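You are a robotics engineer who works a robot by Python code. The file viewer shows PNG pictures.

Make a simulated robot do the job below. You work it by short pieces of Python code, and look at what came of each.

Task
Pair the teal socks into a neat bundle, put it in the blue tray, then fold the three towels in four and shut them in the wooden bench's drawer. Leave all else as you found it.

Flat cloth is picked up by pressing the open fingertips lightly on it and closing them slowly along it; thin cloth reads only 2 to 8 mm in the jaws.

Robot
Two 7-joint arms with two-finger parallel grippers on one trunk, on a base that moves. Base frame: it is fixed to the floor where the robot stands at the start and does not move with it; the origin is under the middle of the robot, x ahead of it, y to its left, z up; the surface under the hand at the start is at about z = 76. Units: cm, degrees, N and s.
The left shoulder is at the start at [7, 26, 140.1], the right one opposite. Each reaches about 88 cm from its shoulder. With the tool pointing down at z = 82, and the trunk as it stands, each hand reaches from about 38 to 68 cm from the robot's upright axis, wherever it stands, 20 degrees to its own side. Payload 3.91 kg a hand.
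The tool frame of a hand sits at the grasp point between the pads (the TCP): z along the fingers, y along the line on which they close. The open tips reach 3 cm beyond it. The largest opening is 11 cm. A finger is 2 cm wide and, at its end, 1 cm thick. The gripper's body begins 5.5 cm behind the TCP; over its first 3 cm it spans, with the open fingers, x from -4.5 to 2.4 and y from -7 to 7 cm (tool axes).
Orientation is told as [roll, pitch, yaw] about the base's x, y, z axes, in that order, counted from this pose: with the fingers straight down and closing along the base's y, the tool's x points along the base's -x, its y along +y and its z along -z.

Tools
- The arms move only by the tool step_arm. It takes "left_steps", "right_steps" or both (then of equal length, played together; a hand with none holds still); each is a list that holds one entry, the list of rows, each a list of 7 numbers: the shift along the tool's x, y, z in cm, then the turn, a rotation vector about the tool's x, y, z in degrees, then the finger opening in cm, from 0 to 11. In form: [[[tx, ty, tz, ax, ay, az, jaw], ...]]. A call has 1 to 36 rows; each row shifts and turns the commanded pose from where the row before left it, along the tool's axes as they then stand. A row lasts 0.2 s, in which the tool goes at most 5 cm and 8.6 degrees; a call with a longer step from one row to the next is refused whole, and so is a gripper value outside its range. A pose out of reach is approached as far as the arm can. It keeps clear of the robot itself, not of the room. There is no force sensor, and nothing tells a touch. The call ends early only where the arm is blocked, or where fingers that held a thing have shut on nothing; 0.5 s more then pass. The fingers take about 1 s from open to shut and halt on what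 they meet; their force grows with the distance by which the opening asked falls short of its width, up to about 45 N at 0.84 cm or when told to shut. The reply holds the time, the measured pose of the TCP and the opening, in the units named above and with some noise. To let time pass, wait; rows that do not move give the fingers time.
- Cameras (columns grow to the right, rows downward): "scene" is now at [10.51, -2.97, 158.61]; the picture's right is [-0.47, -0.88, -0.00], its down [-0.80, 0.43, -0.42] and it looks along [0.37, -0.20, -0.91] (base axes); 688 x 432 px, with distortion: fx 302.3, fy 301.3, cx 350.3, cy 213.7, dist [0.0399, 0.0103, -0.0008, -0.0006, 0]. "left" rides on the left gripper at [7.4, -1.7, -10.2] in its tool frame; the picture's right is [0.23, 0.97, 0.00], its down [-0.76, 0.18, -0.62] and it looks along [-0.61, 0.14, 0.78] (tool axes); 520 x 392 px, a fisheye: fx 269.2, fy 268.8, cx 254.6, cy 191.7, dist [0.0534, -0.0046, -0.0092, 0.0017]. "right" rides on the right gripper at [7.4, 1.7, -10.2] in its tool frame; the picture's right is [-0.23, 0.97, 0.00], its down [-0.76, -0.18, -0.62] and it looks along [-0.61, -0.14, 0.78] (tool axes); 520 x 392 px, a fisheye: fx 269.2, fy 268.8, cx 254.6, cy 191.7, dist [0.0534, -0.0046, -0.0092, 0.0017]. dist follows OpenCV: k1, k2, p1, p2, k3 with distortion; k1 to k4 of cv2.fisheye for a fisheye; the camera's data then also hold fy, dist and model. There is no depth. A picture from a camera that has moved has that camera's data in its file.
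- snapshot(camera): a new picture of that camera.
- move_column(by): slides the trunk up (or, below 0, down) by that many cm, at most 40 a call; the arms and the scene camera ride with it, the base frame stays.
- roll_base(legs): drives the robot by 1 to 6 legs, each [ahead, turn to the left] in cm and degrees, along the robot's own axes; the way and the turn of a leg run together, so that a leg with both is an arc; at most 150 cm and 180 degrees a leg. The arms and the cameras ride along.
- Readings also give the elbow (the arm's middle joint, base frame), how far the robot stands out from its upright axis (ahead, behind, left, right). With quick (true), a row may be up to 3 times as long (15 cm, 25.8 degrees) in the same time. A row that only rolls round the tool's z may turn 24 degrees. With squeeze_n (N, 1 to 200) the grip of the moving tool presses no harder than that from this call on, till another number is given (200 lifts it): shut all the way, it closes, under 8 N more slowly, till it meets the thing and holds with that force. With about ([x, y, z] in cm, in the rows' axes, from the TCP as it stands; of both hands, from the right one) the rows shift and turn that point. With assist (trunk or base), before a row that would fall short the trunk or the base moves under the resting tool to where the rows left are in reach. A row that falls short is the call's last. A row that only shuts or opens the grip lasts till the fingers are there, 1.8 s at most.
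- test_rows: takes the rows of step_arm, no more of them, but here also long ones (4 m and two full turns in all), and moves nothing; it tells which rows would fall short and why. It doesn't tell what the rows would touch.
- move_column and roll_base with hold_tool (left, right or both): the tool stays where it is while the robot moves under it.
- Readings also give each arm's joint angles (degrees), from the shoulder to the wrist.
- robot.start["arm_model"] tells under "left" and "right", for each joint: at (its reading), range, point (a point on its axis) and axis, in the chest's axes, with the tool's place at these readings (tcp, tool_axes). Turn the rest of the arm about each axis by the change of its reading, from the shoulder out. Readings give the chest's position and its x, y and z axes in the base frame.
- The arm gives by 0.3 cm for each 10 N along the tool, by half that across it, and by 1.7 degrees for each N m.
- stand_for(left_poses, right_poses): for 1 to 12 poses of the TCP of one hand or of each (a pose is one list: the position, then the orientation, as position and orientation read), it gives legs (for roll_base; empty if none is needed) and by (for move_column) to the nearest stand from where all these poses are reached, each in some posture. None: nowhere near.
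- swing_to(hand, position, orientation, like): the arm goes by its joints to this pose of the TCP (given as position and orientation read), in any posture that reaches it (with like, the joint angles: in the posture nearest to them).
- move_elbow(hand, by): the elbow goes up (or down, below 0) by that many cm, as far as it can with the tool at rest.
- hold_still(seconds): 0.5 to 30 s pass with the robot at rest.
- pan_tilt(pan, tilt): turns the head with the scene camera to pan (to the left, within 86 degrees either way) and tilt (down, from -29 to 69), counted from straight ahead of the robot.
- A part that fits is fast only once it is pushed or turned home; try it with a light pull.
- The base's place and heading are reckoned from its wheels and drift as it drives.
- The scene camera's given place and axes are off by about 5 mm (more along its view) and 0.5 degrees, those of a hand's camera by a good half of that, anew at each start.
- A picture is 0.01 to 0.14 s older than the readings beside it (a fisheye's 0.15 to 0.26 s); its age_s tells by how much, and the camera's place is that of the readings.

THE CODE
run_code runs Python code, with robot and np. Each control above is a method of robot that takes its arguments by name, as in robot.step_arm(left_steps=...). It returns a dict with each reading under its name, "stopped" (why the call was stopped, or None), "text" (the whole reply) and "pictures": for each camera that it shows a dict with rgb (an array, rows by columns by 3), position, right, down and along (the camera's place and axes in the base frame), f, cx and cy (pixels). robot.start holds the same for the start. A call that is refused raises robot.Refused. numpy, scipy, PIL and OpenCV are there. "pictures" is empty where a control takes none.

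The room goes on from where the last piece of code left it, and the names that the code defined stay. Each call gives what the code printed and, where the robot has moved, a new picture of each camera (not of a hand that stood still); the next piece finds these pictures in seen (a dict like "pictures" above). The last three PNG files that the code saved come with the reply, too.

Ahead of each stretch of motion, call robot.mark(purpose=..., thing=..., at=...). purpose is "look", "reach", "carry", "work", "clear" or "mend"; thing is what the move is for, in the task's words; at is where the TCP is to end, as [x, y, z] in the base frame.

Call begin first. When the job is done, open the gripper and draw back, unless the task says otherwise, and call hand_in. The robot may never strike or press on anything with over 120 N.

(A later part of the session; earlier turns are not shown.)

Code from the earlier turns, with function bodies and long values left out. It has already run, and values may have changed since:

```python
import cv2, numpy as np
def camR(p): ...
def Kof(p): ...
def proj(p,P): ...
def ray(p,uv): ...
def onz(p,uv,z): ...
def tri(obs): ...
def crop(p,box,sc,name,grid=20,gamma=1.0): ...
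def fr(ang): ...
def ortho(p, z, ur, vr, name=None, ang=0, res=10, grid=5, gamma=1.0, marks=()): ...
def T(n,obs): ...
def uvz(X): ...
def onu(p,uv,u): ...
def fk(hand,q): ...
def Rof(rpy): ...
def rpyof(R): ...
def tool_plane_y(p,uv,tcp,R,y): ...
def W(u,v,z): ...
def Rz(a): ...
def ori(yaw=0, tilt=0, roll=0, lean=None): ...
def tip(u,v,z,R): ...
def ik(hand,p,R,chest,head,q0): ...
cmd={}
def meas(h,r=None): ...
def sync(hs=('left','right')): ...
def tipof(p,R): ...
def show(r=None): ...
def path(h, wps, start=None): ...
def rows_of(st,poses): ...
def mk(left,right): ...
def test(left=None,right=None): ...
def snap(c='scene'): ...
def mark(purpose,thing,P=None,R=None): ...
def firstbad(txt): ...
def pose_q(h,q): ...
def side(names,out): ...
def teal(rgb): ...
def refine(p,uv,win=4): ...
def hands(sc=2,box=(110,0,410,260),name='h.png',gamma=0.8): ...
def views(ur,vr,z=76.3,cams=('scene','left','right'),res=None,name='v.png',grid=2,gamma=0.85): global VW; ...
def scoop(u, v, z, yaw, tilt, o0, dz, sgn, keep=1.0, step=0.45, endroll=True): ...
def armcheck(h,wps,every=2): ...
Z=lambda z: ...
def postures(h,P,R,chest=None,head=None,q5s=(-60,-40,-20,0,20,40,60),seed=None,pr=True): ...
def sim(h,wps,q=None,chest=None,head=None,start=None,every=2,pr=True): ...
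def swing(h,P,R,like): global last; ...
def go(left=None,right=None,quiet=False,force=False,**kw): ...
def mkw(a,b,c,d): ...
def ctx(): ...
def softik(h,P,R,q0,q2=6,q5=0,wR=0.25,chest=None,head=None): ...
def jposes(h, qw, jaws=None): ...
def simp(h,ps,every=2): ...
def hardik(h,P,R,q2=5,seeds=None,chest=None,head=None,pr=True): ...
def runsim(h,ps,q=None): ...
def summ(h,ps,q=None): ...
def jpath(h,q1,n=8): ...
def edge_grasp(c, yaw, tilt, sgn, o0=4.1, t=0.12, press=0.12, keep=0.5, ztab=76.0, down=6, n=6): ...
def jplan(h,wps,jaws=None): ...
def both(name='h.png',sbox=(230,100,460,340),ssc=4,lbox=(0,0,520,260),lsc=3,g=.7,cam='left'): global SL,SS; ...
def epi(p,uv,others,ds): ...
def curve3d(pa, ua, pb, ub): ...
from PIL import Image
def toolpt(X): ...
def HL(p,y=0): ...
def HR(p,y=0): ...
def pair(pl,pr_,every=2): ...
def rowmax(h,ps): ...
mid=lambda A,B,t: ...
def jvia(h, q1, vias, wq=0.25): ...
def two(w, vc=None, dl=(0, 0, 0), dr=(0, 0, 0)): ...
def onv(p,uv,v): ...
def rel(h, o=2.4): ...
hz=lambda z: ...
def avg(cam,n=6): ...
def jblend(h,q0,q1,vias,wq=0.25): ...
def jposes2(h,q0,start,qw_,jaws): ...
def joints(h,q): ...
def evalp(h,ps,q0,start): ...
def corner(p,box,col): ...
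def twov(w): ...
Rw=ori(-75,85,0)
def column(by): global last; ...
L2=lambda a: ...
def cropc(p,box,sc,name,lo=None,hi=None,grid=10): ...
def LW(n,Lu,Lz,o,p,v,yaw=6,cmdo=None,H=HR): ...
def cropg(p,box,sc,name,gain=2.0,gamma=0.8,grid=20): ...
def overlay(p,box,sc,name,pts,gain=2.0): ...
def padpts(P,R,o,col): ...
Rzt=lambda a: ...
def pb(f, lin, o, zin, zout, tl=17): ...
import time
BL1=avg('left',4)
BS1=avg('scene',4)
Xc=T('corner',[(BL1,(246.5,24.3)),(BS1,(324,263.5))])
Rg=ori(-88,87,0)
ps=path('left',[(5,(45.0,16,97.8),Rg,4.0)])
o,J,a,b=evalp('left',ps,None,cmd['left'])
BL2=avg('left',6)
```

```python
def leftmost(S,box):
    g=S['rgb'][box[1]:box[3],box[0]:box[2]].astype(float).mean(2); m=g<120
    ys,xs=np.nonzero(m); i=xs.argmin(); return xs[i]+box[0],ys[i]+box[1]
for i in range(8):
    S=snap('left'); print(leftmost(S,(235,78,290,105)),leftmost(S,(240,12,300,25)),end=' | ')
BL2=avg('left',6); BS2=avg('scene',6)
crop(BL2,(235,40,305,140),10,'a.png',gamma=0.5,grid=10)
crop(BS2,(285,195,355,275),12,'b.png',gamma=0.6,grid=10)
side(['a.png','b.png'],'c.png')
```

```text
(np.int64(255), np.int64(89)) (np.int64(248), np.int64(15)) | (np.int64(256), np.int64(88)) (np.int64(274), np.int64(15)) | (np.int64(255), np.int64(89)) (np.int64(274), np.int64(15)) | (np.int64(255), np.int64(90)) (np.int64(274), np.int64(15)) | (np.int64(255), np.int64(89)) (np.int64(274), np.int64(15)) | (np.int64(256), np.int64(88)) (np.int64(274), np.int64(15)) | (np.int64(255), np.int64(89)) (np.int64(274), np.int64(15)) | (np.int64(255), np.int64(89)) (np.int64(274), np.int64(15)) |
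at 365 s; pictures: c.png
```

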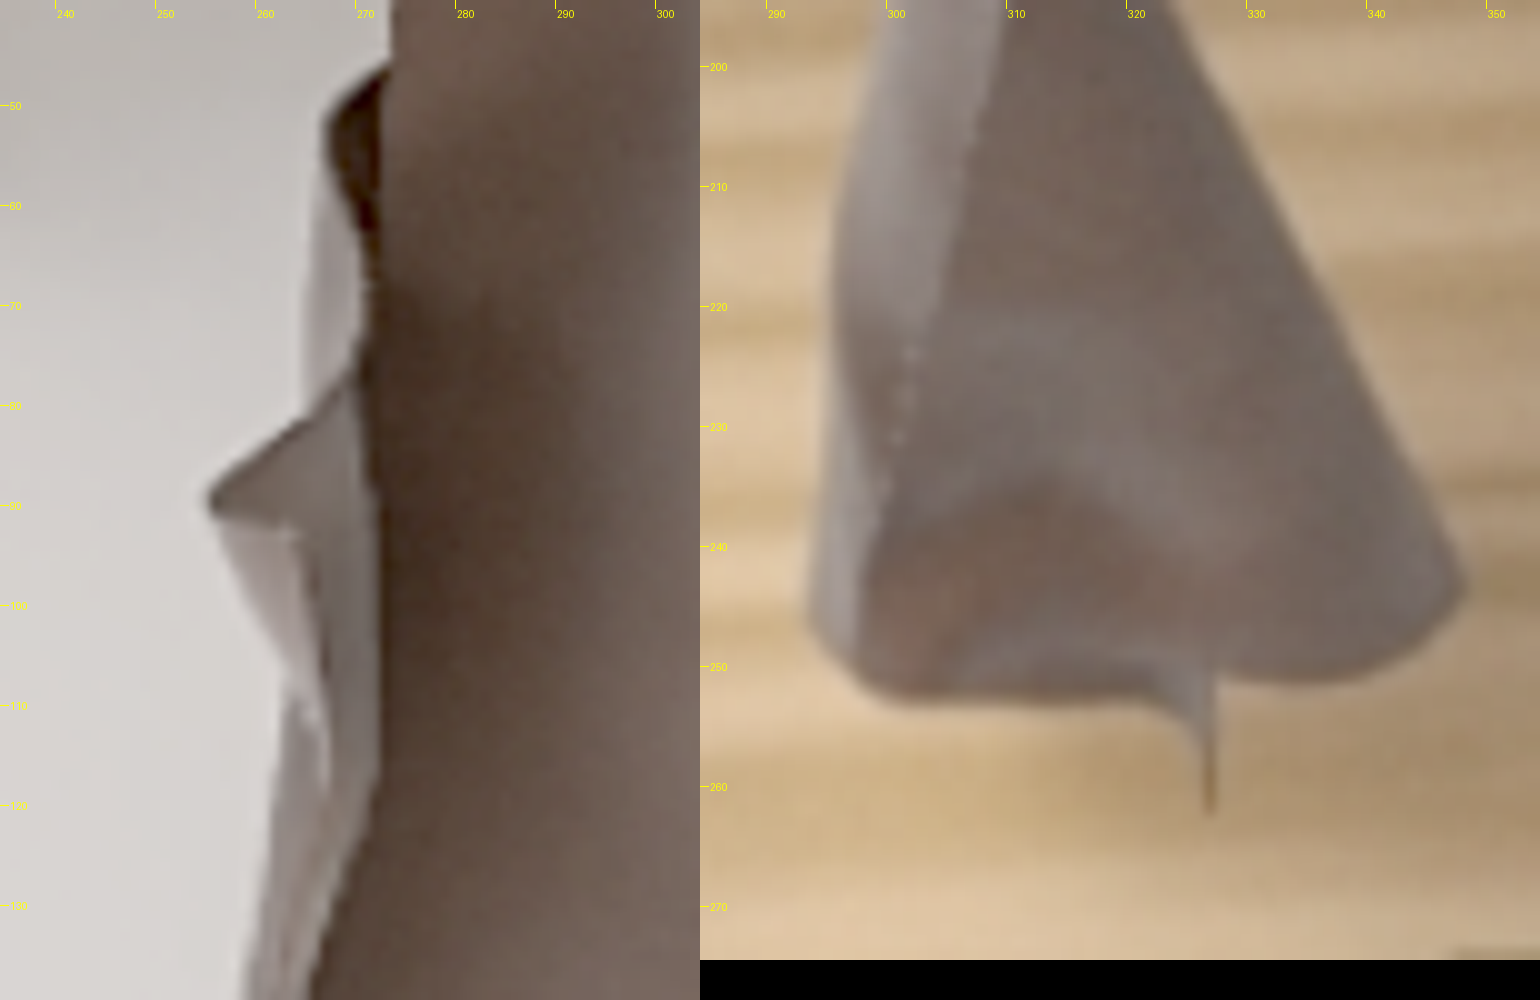

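```python
def epi(Sa,pa,Sb,cands):
    for s in cands:
        X,e=tri([(Sa,pa),(Sb,s)]); print(pa,s,uvz(X).round(2),e)
epi(BL2,(264,92.5),BS2,[(297.5,246),(297,250),(298,252)])
epi(BL2,(255.3,89.5),BS2,[(299,252.5),(302,253),(305,252),(308,250)])
epi(BL2,(267,118),BS2,[(298,243),(299,238),(300,233)])
epi(BL2,(270,76),BS2,[(308,250),(313,249),(320,249)])
epi(BL2,(274,15),BS2,[(327,262.5)])
for v in (9,7.5,6,4.5,3):
    print(v,[np.round(uvz(onv(BL2,[px],v)[0]),1).tolist() for px in [(264,92.5),(272.5,95),(272.5,115),(290,95),(317,95)]])
```

```text
(264, 92.5) (297.5, 246) [46.35  7.44 96.85] [0.4, 0.4]
(264, 92.5) (297, 250) [45.96  7.72 96.56] [0.0, 0.0]
(264, 92.5) (298, 252) [45.76  7.59 96.45] [0.25, 0.25]
(255.3, 89.5) (299, 252.5) [45.26  7.28 96.58] [0.01, 0.01]
(255.3, 89.5) (302, 253) [45.2   6.66 96.65] [0.14, 0.14]
(255.3, 89.5) (305, 252) [45.28  5.97 96.82] [0.14, 0.14]
(255.3, 89.5) (308, 250) [45.46  5.25 97.05] [0.02, 0.02]
(267, 118) (298, 243) [46.68  7.27 98.72] [0.2, 0.2]
(267, 118) (299, 238) [47.15  6.81 99.16] [0.26, 0.26]
(267, 118) (300, 233) [47.62  6.35 99.62] [0.72, 0.72]
(270, 76) (308, 250) [46.37  5.43 95.48] [0.07, 0.07]
(270, 76) (313, 249) [46.49  4.3  95.65] [0.13, 0.13]
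(270, 76) (320, 249) [46.51  2.77 95.79] [0.37, 0.37]
(274, 15) (327, 262.5) [45.66  1.52 90.01] [0.22, 0.22]
9 [[45.8, 9.0, 96.2], [46.5, 9.0, 96.3], [46.9, 9.0, 97.9], [47.8, 9.0, 96.0], [49.9, 9.0, 95.4]]
7.5 [[46.0, 7.5, 96.6], [46.7, 7.5, 96.7], [47.2, 7.5, 98.4], [48.2, 7.5, 96.3], [50.4, 7.5, 95.7]]
6 [[46.2, 6.0, 97.0], [47.0, 6.0, 97.0], [47.5, 6.0, 98.9], [48.5, 6.0, 96.7], [50.9, 6.0, 96.0]]
4.5 [[46.4, 4.5, 97.3], [47.3, 4.5, 97.4], [47.8, 4.5, 99.4], [48.9, 4.5, 97.0], [51.5, 4.5, 96.3]]
3 [[46.6, 3.0, 97.7], [47.5, 3.0, 97.8], [48.1, 3.0, 99.9], [49.3, 3.0, 97.4], [52.0, 3.0, 96.6]]
at 365 s; pictures: none, as the robot has not moved
```

```python
Rg=ori(-91,88,0)
Pg=np.array([45.75,5.3,97.1])
mark('reach','brown towel',Pg,Rg)
r=go(left=[(3,(45.7,9.6,97.15),Rg,3.3),(3,Pg,Rg,3.3)])
BL3=avg('left',6); BS3=avg('scene',6)
crop(BL3,(200,80,320,200),8,'a.png',gamma=0.5,grid=10)
crop(BS3,(275,205,355,285),12,'b.png',gamma=0.6,grid=10)
side(['a.png','b.png'],'c.png')
```

```text
t 366.9 stopped None base [0.61, -0.04, -22.1] chest 136.58
  left tip [45.78  5.28 97.22] cmd [45.75  5.3  97.1 ] rpy [ -6.4 -88.  -84.3] w 3.19 q [37.3, 38.4, -72.9, 85.9, -20.5, 41.1, 34.4] elb [ 27.  47. 112.]
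  right tip [ 49.8    2.68 117.83] cmd [ 49.8    2.68 117.76] rpy [-66.    0.3 172.1] w 0.2 q [48.6, 22.8, -35.3, 114.7, -69.0, -8.5, -19.7] elb [ 36. -39. 115.]
at 368 s; pictures: scene, left, c.png
```

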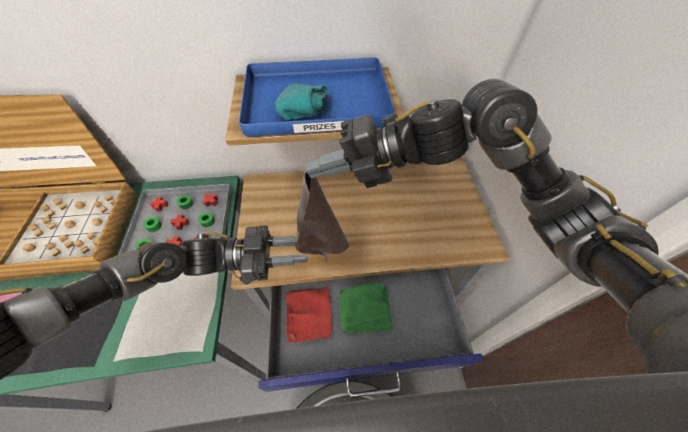

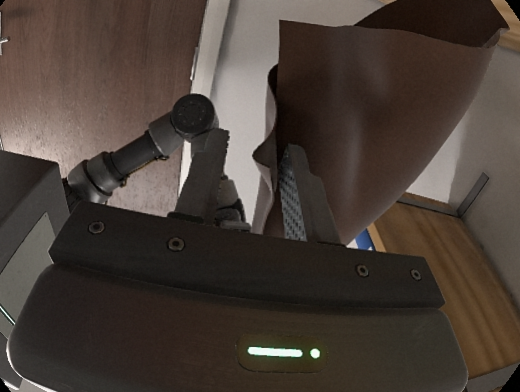

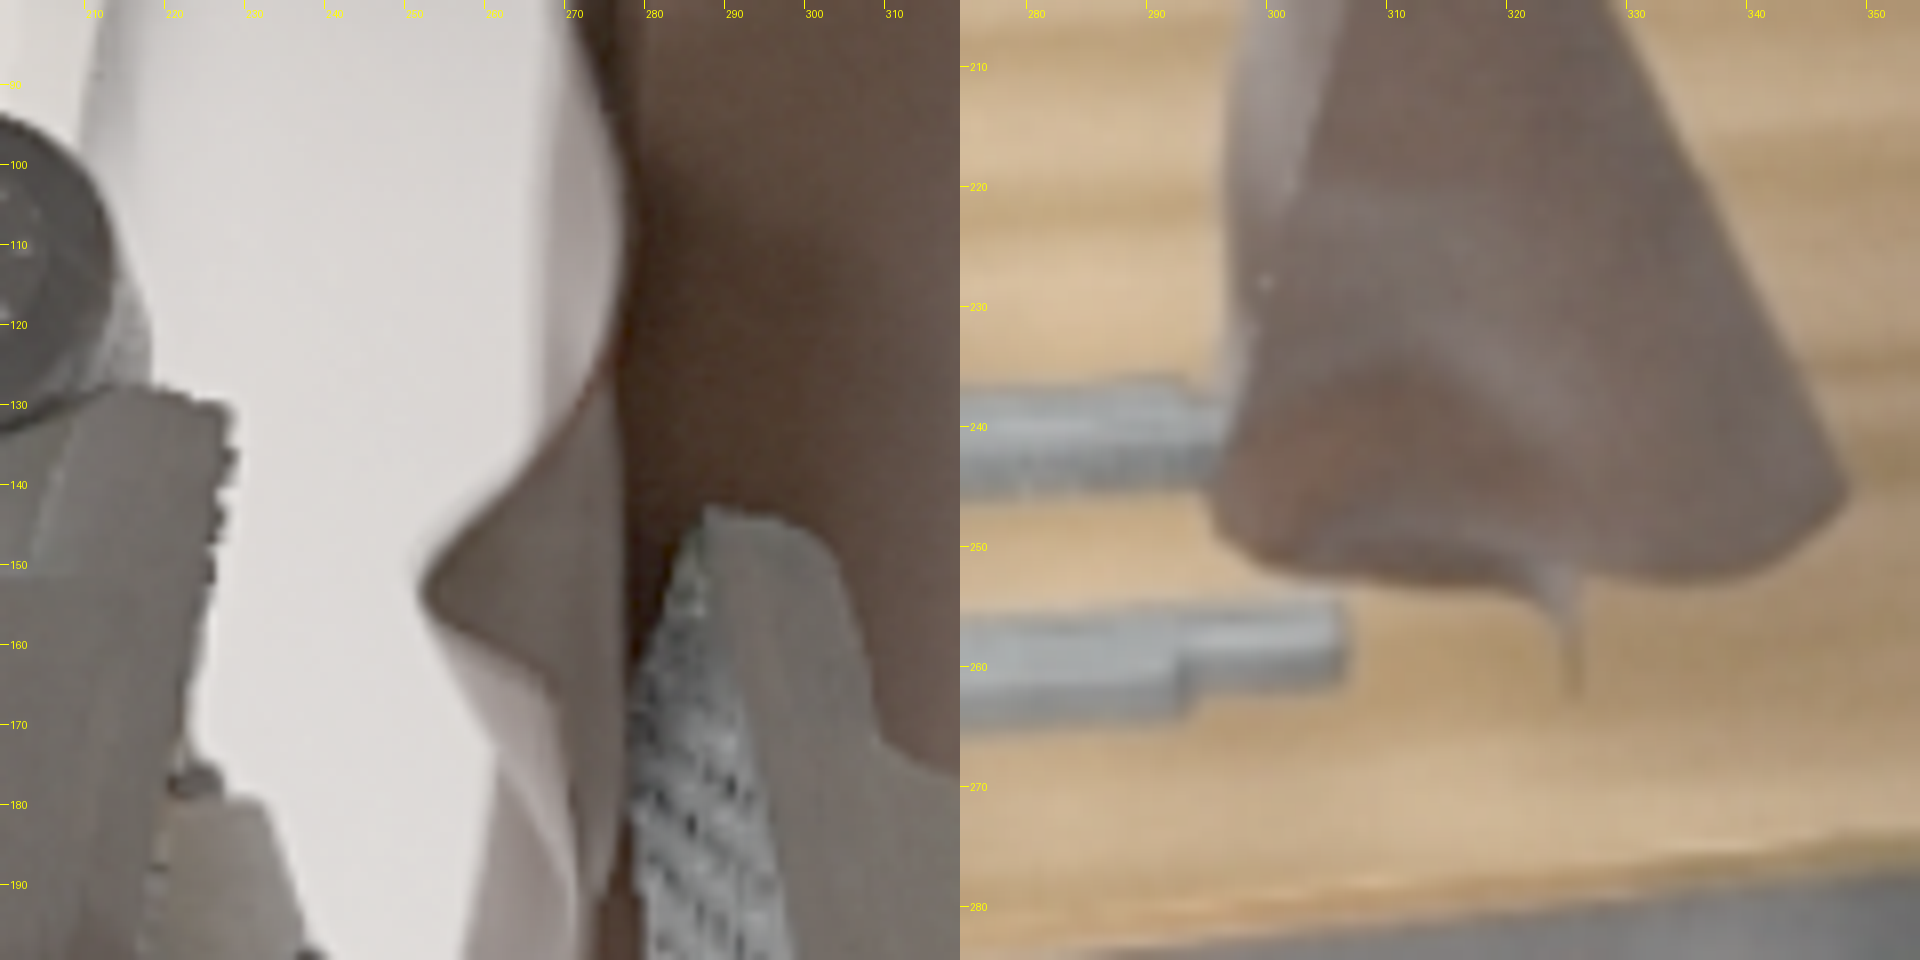

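```python
epi(BL3,(267.5,165),BS3,[(295,245),(295.5,249)])
r=go(left=[(3,Pg+[0.2,0,0],Rg,0.0),(1,None,None,0.0)])
BL4=avg('left',4); BS4=avg('scene',4)
crop(BL4,(200,60,320,200),7,'a.png',gamma=0.5,grid=10)
crop(BS4,(275,205,355,285),12,'b.png',gamma=0.6,grid=10)
side(['a.png','b.png'],'c.png')
```

```text
(267.5, 165) (295, 245) [46.65  7.91 96.82] [0.44, 0.44]
(267.5, 165) (295.5, 249) [46.27  8.07 96.43] [0.03, 0.03]
t 369.2 stopped None base [0.61, -0.04, -22.1] chest 136.52
  left tip [46.05  5.3  97.22] cmd [45.95  5.3  97.1 ] rpy [  2.1 -88.1 -92.9] w 0.2 q [38.7, 38.5, -75.2, 85.6, -18.2, 41.7, 35.4] elb [ 28.  47. 112.]
  right tip [ 49.8    2.67 117.84] cmd [ 49.8    2.68 117.76] rpy [-66.    0.3 172.1] w 0.2 q [48.7, 22.8, -35.2, 114.8, -69.1, -8.5, -19.6] elb [ 36. -39. 115.]
at 370 s; pictures: scene, left, c.png
```

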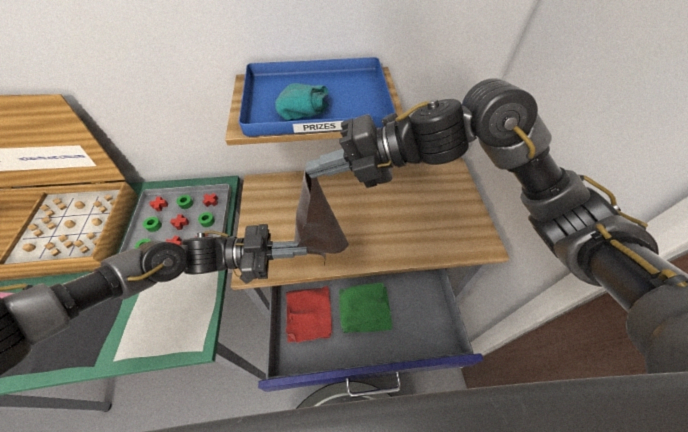

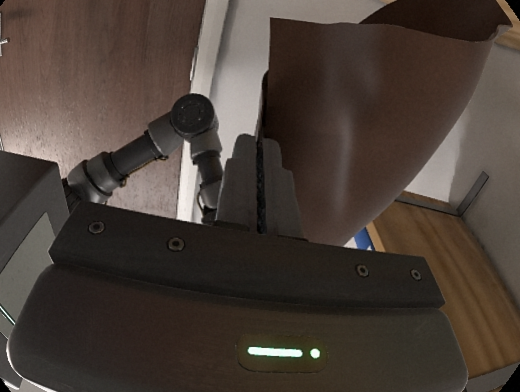

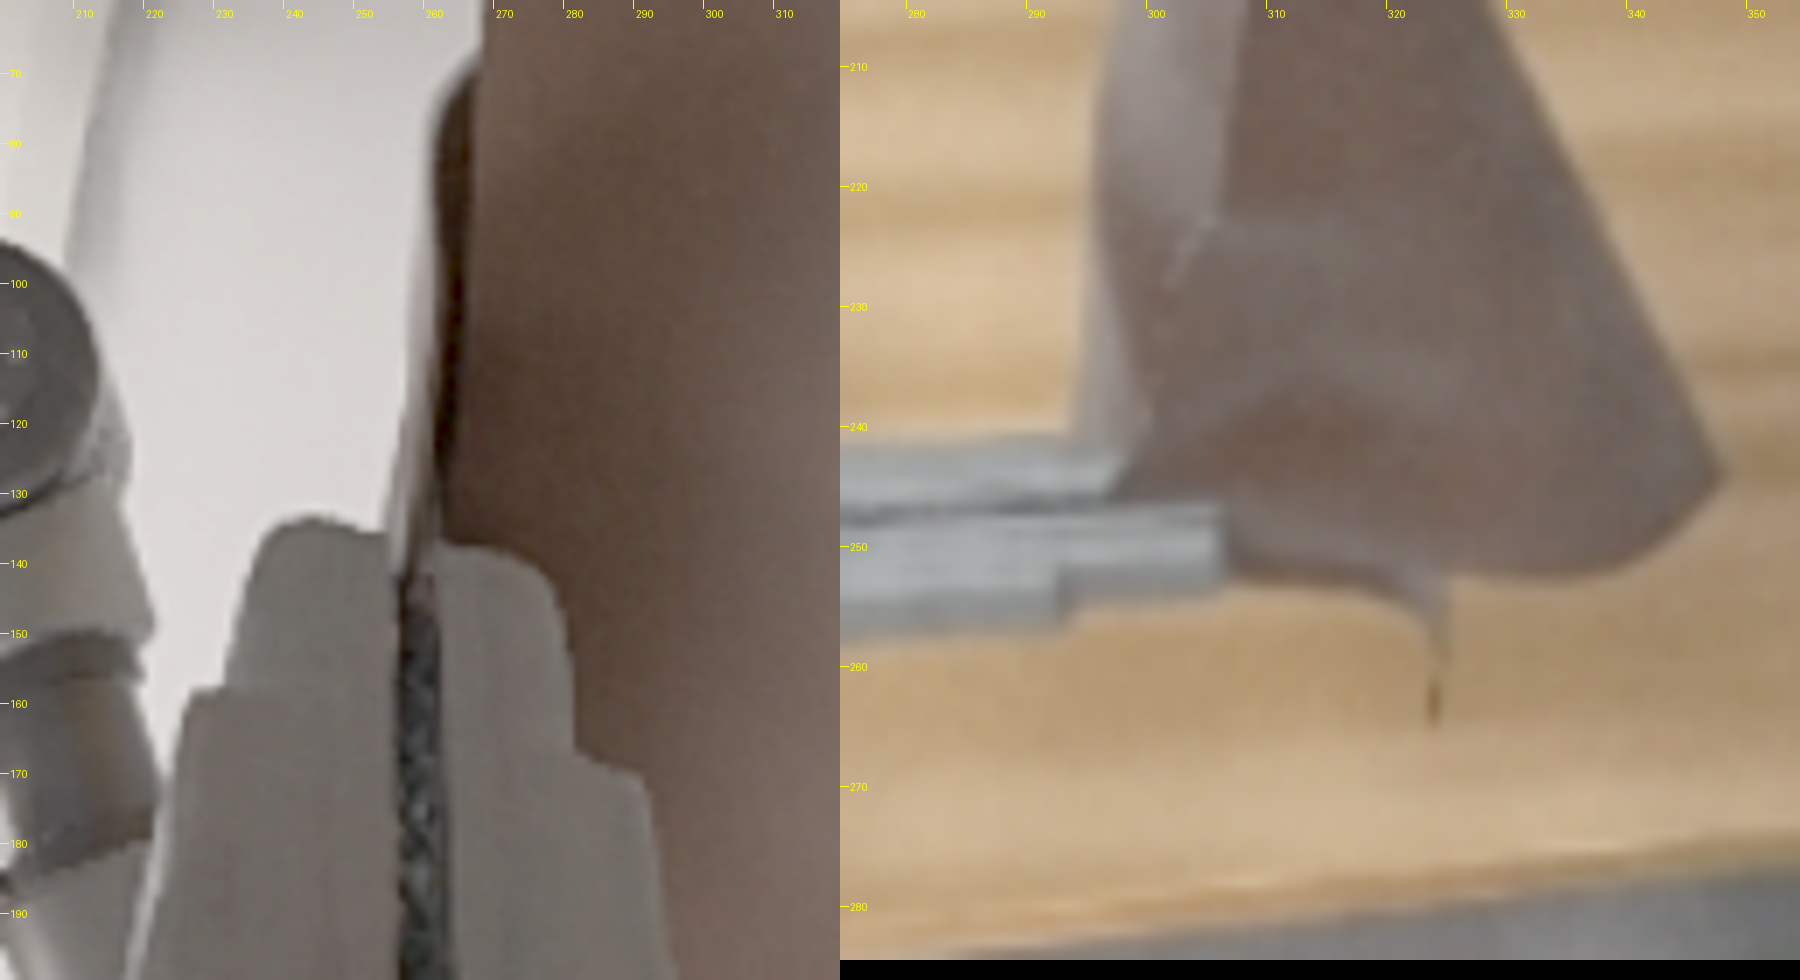

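```python
RL0=cmd['left'][1]; RR0=cmd['right'][1]
def spread(vc=3.0,zf=101,uf=42.0,hw=9.5,n=16):
    PL0=tipof(*cmd['left'][:2]); PR0=tipof(*cmd['right'][:2]); M0=(PL0+PR0)/2; D0=(PL0-PR0)/2
    wl=[];wr=[]; d0=np.linalg.norm(D0); e0=D0/d0; e1=np.array([0,1.,0]); om=np.arccos(e0@e1)
    for k,(t,tu,tz,tr) in enumerate([(0.17,0.55,0.0,0.22),(0.5,0.95,0.15,0.52),(0.83,1,0.6,0.82),(1,1,1,1)]):
        e=(np.sin((1-t)*om)*e0+np.sin(t*om)*e1)/np.sin(om); d=d0+(hw-d0)*min(1,t*2.2)
        M=np.array([M0[0]+(uf-M0[0])*tu,M0[1]+(vc-M0[1])*t,M0[2]+(zf-M0[2])*tz])
        wl.append((n//4,M+d*e,mid(RL0,HL(58,36),tr),0)); wr.append((n//4,M-d*e,mid(RR0,HR(58,34),tr),0))
    return path('left',wl),path('right',wr)
pl,pr=spread()
for h,ps in (('left',pl),('right',pr)):
    o,J,a,b=evalp(h,ps,None,cmd[h]); print(h,a,b)
    for i in range(0,len(ps),1): print(np.round(o[i,:8],0),np.round(J[i,3:6],0).tolist(),np.round(o[i,-3:],1))
print([round(float(np.linalg.norm(tipof(*a[:2])-tipof(*b[:2]))),1) for a,b in zip(pl,pr)])
print(robot.test_rows(left_steps=[rows_of(cmd['left'],pl)],right_steps=[rows_of(cmd['right'],pr)])['text'])
```

```text
left 1.393444751589489 7.086699823607642
[ 39.  40. -76.  89. -18.  38.  34.   0.] [[28.0, 48.0, 113.0], [43.0, 33.0, 103.0], [46.0, 27.0, 99.0]] [45.6  5.5 97.2]
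[ 39.  43. -76.  94. -18.  32.  31.   0.] [[27.0, 50.0, 114.0], [42.0, 34.0, 104.0], [44.0, 28.0, 100.0]] [44.7  6.1 97.4]
[ 39.  46. -77. 100. -17.  26.  28.   0.] [[26.0, 51.0, 115.0], [40.0, 35.0, 106.0], [43.0, 28.0, 102.0]] [43.7  6.8 97.7]
[ 39.  49. -77. 105. -17.  20.  25.   0.] [[25.0, 52.0, 116.0], [39.0, 35.0, 107.0], [41.0, 29.0, 104.0]] [42.9  7.5 98.1]
[ 39.  51. -77. 110. -17.  12.  22.   0.] [[25.0, 54.0, 117.0], [37.0, 36.0, 109.0], [40.0, 29.0, 105.0]] [42.3  8.2 98.6]
[ 40.  54. -78. 116. -16.   5.  19.   0.] [[24.0, 55.0, 118.0], [36.0, 36.0, 111.0], [38.0, 29.0, 107.0]] [41.7  9.1 99.2]
[ 40.  56. -78. 121. -16.  -3.  15.   0.] [[23.0, 56.0, 119.0], [35.0, 36.0, 112.0], [36.0, 29.0, 109.0]] [41.3  9.9 99.8]
[ 40.  57. -78. 125. -16. -10.  11.   0.] [[23.0, 56.0, 119.0], [33.0, 36.0, 113.0], [35.0, 29.0, 111.0]] [ 41.1  10.6 100.3]
[ 39.  58. -78. 129. -15. -18.   6.   0.] [[23.0, 56.0, 119.0], [32.0, 36.0, 114.0], [33.0, 28.0, 112.0]] [ 41.2  11.2 100.6]
[ 38.  58. -77. 132. -13. -26.   1.   0.] [[22.0, 57.0, 119.0], [31.0, 35.0, 115.0], [32.0, 28.0, 113.0]] [ 41.3  11.8 101. ]
[ 37.  58. -77. 135. -11. -33.  -6.   0.] [[22.0, 56.0, 119.0], [30.0, 35.0, 115.0], [31.0, 27.0, 113.0]] [ 41.4  12.2 101.2]
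[ 34.  57. -76. 137.  -7. -40. -14.   0.] [[21.0, 56.0, 118.0], [29.0, 34.0, 115.0], [30.0, 26.0, 113.0]] [ 41.6  12.4 101.3]
[ 31.  55. -75. 137.  -3. -45. -22.   0.] [[21.0, 55.0, 116.0], [28.0, 33.0, 114.0], [29.0, 26.0, 113.0]] [ 41.7  12.4 101.3]
[ 26.  53. -73. 138.   2. -49. -33.   0.] [[20.0, 55.0, 115.0], [26.0, 32.0, 113.0], [28.0, 25.0, 113.0]] [ 41.8  12.5 101.1]
[ 21.  51. -70. 138.   8. -52. -44.   0.] [[18.0, 54.0, 113.0], [25.0, 31.0, 112.0], [27.0, 24.0, 113.0]] [ 42.   12.5 101. ]
[ 17.  49. -68. 139.  13. -53. -53.   0.] [[17.0, 53.0, 111.0], [24.0, 30.0, 111.0], [27.0, 23.0, 113.0]] [ 42.   12.5 101. ]
right 1.9302105722639085 3.7973304122112075
[ 48.  23. -35. 117. -69. -11. -17.   0.] [[36.0, -39.0, 115.0], [46.0, -25.0, 130.0], [46.0, -17.0, 127.0]] [ 49.4   2.4 117.7]
[ 47.  24. -35. 121. -69. -14. -14.   0.] [[35.0, -40.0, 114.0], [44.0, -25.0, 129.0], [44.0, -18.0, 127.0]] [ 48.5   1.8 117.5]
[ 45.  26. -35. 126. -69. -18.  -9.   0.] [[34.0, -41.0, 114.0], [43.0, -25.0, 129.0], [42.0, -18.0, 127.0]] [ 47.4   1.  117.1]
[ 44.  27. -35. 130. -69. -21.  -5.   0.] [[33.0, -42.0, 114.0], [41.0, -26.0, 129.0], [40.0, -19.0, 126.0]] [ 46.4   0.1 116.8]
[ 43.  28. -35. 134. -70. -26.  -1.   0.] [[33.0, -42.0, 113.0], [39.0, -26.0, 129.0], [38.0, -19.0, 126.0]] [ 45.6  -0.7 116.1]
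[ 41.  29. -36. 138. -70. -30.   2.   0.] [[32.0, -43.0, 113.0], [37.0, -27.0, 128.0], [36.0, -19.0, 125.0]] [ 44.7  -1.8 115.1]
[ 39.  30. -36. 141. -70. -35.   5.   0.] [[30.0, -44.0, 112.0], [36.0, -27.0, 127.0], [35.0, -20.0, 124.0]] [ 44.   -2.8 113.9]
[ 44.  38. -53. 142. -54. -42.   3.   0.] [[31.0, -48.0, 115.0], [35.0, -27.0, 126.0], [33.0, -20.0, 123.0]] [ 43.4  -3.6 112.6]
[ 59.  45. -83. 142. -24. -49.  -6.   0.] [[33.0, -51.0, 122.0], [34.0, -27.0, 124.0], [32.0, -20.0, 122.0]] [ 43.1  -4.4 111.1]
[ 59.  45. -92. 142.  -9. -54. -15.   0.] [[32.0, -51.0, 122.0], [32.0, -27.0, 121.0], [31.0, -20.0, 120.0]] [ 42.8  -5.1 109.3]
[ 50.  45. -88. 142.  -3. -58. -25.   0.] [[30.0, -51.0, 118.0], [30.0, -27.0, 118.0], [29.0, -19.0, 118.0]] [ 42.6  -5.7 107.5]
[ 40.  43. -83. 141.   4. -61. -36.   0.] [[27.0, -50.0, 114.0], [28.0, -27.0, 115.0], [29.0, -19.0, 117.0]] [ 42.4  -6.  105.8]
[ 30.  41. -77. 140.  11. -62. -48.   0.] [[23.0, -49.0, 110.0], [26.0, -26.0, 113.0], [28.0, -18.0, 116.0]] [ 42.3  -6.2 104.3]
[ 21.  38. -71. 138.  18. -62. -61.   0.] [[20.0, -47.0, 107.0], [24.0, -24.0, 111.0], [27.0, -18.0, 114.0]] [ 42.1  -6.4 102.7]
[ 14.  34. -67. 137.  24. -62. -71.   0.] [[17.0, -45.0, 105.0], [23.0, -23.0, 110.0], [27.0, -17.0, 113.0]] [ 42.   -6.5 101.5]
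[ 10.  32. -65. 137.  27. -62. -77.   0.] [[15.0, -44.0, 104.0], [22.0, -22.0, 109.0], [27.0, -17.0, 113.0]] [ 42.   -6.5 101. ]
[21.1, 20.8, 20.6, 20.4, 20.0, 19.5, 19.2, 19.0, 18.9, 18.9, 19.0, 19.0, 18.9, 18.9, 19.0, 19.0]
every row is in reach
at 370 s; pictures: scene
```

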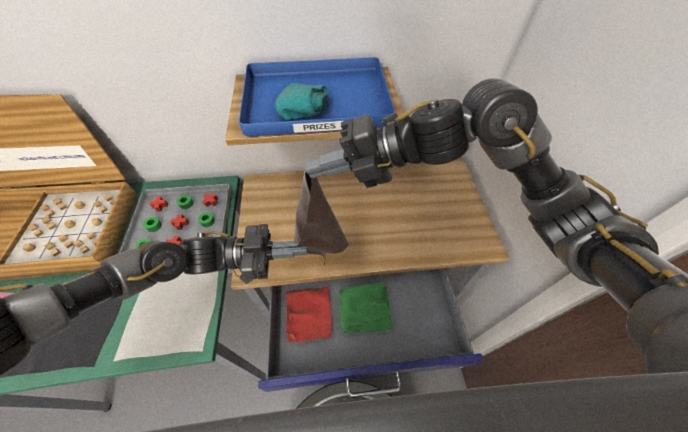

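```python
def spread(vc=3.0,zf=101,uf=42.0,hw=9.5,n=16,sch=[(0.17,0.3,0.0,0.2),(0.5,0.65,0.3,0.45),(0.83,0.95,0.7,0.78),(1,1,1,1)],RLf=HL(58,36),RRf=HR(58,34)):
    PL0=tipof(*cmd['left'][:2]); PR0=tipof(*cmd['right'][:2]); M0=(PL0+PR0)/2; D0=(PL0-PR0)/2
    wl=[];wr=[]; d0=np.linalg.norm(D0); e0=D0/d0; e1=np.array([0,1.,0]); om=np.arccos(e0@e1)
    for k,(t,tu,tz,tr) in enumerate(sch):
        e=(np.sin((1-t)*om)*e0+np.sin(t*om)*e1)/np.sin(om); d=d0+(hw-d0)*min(1,t*2.2)
        M=np.array([M0[0]+(uf-M0[0])*tu,M0[1]+(vc-M0[1])*min(1,1.6*t),M0[2]+(zf-M0[2])*tz])
        wl.append((n//4,M+d*e,mid(RL0,RLf,tr),0)); wr.append((n//4,M-d*e,mid(RR0,RRf,tr),0))
    return path('left',wl),path('right',wr)
for vc in (4,6):
  pl,pr=spread(vc=vc,uf=42.8,zf=99.5)
  for h,ps in (('left',pl),('right',pr)):
    o,J,a,b=evalp(h,ps,None,cmd[h]); print(vc,h,round(a,1),round(b,1),'q4max',o[:,3].max().round(0),'elb v',J[:,3,1].min().round(1),J[:,3,1].max().round(1),o[-1,:7].round(0))
    if h=='right': print(np.round(o[:,-3:],0).tolist())
```

```text
4 left 1.0 7.8 q4max 136.0 elb v 48.0 56.6 [ 21.  51. -73. 136.  15. -49. -51.]
4 right 2.1 4.2 q4max 137.0 elb v -43.5 -27.2 [-13.   3. -16. 133. -30. -60. -74.]
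[[50.0, 2.0, 118.0], [49.0, 2.0, 117.0], [49.0, 1.0, 117.0], [48.0, 0.0, 117.0], [48.0, -0.0, 116.0], [47.0, -1.0, 115.0], [46.0, -2.0, 113.0], [46.0, -3.0, 111.0], [45.0, -4.0, 110.0], [44.0, -4.0, 108.0], [44.0, -5.0, 106.0], [43.0, -5.0, 104.0], [43.0, -5.0, 103.0], [43.0, -5.0, 101.0], [43.0, -5.0, 100.0], [43.0, -6.0, 100.0]]
6 left 1.3 7.8 q4max 136.0 elb v 48.0 57.8 [ 22.  55. -74. 136.  15. -46. -48.]
6 right 2.1 4.2 q4max 136.0 elb v -42.0 -23.3 [-15.  -3. -17. 132. -24. -61. -84.]
[[50.0, 2.0, 118.0], [49.0, 2.0, 117.0], [49.0, 1.0, 117.0], [48.0, 1.0, 117.0], [48.0, 0.0, 116.0], [47.0, -0.0, 115.0], [46.0, -1.0, 113.0], [46.0, -2.0, 111.0], [45.0, -2.0, 110.0], [44.0, -3.0, 108.0], [44.0, -3.0, 106.0], [43.0, -3.0, 104.0], [43.0, -3.0, 103.0], [43.0, -3.0, 101.0], [43.0, -3.0, 100.0], [43.0, -4.0, 100.0]]
at 370 s; pictures: none, as the robot has not moved
```

```python
pl,pr=spread(vc=5,uf=42.8,zf=99.5)
mark('work','brown towel',(42.8,-4.5,99.5),HR(58,34))
r=go(left=pl,right=pr)
time.sleep(1.0)
BL5=avg('left',3); BS5=avg('scene',4); BR5=avg('right',3)
crop(BS5,(220,180,420,340),6,'a.png',gamma=0.6,grid=10)
Image.fromarray(np.hstack([(255*(S['rgb']/255.)**0.6).astype(np.uint8) for S in (BL5,BR5)])).resize((1820,686),Image.BICUBIC).save('b.png')
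```

```text
t 373.5 stopped None base [0.61, -0.04, -22.1] chest 136.58
  left tip [42.92 14.48 99.66] cmd [42.8 14.5 99.5] rpy [  58.1    0.  -125.8] w 0.2 q [21.7, 53.3, -74.0, 135.6, 15.4, -47.3, -49.7] elb [ 18.  55. 114.]
  right tip [42.71 -4.43 99.53] cmd [42.8 -4.5 99.5] rpy [-57.9  -0.4 123.8] w 0.2 q [-14.3, -0.2, -16.5, 132.5, -26.8, -60.4, -79.3] elb [  1. -25.  99.]
at 375 s; pictures: scene, right, left, a.png, b.png
```

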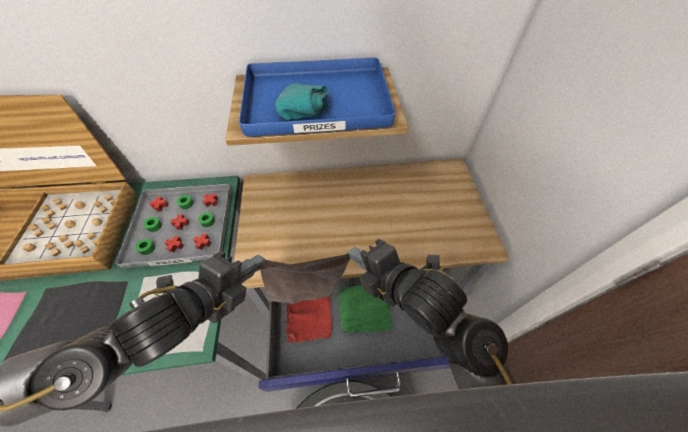

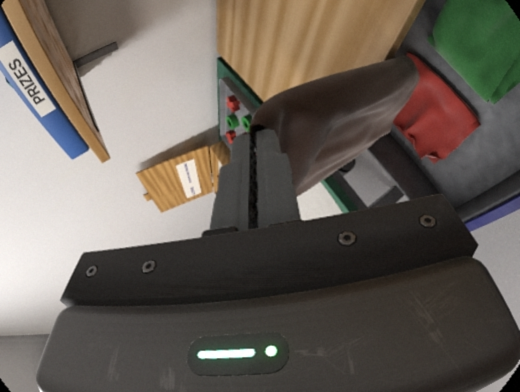

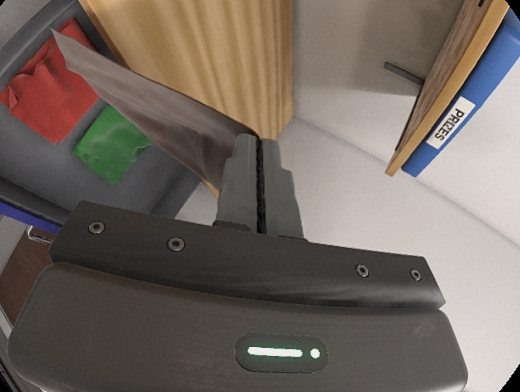

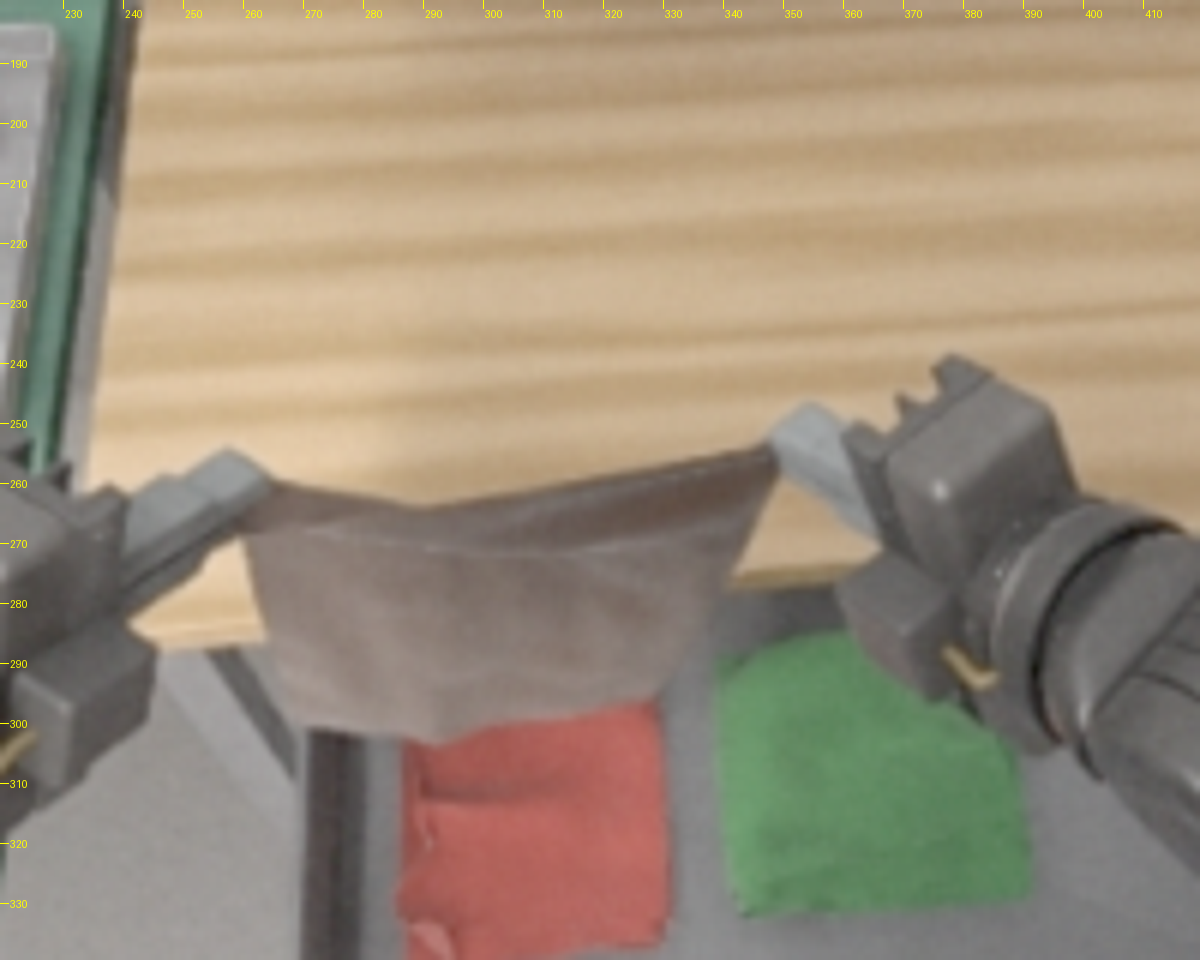

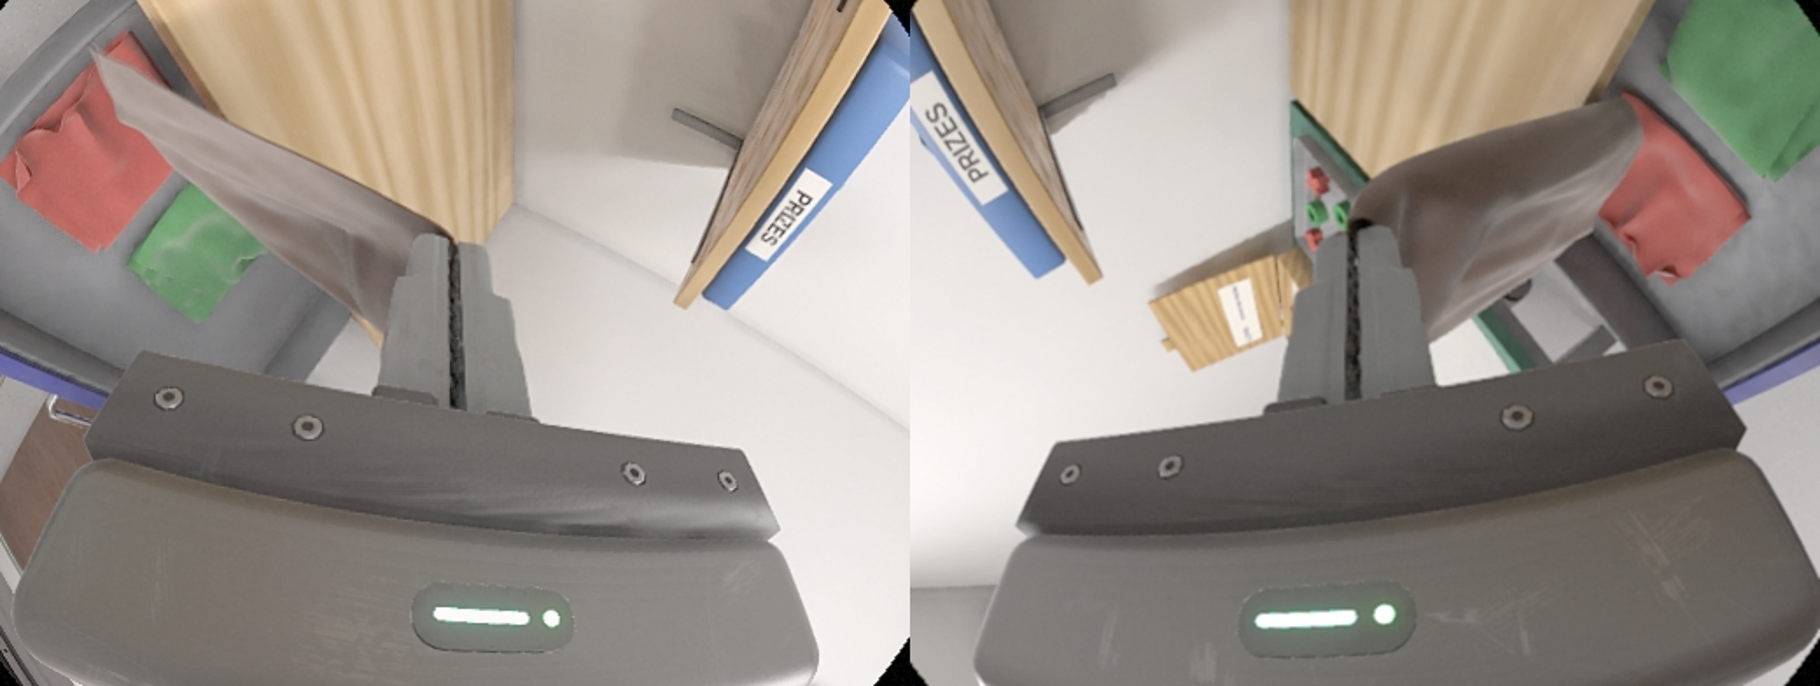

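```python
BL5=avg('left',5); BS5=avg('scene',6); BR5=avg('right',5)
crop(BR5,(240,40,440,210),6,'a.png',gamma=0.5,grid=10)
crop(BL5,(40,15,270,210),5,'b.png',gamma=0.5,grid=10)
crop(BS5,(250,245,360,315),11,'c.png',gamma=0.6,grid=10)
X=T('C',[(BL5,(52,27)),(BS5,(268,300))]); print(uvz(X), proj(BR5,np.array([X])))
```

```text
C [47.22  0.77 75.52] uv 43.49 18.4 [0.43, 0.43]
[43.49 18.4  75.52] [[356.83 157.55]]
at 375 s; pictures: a.png, b.png, c.png
```

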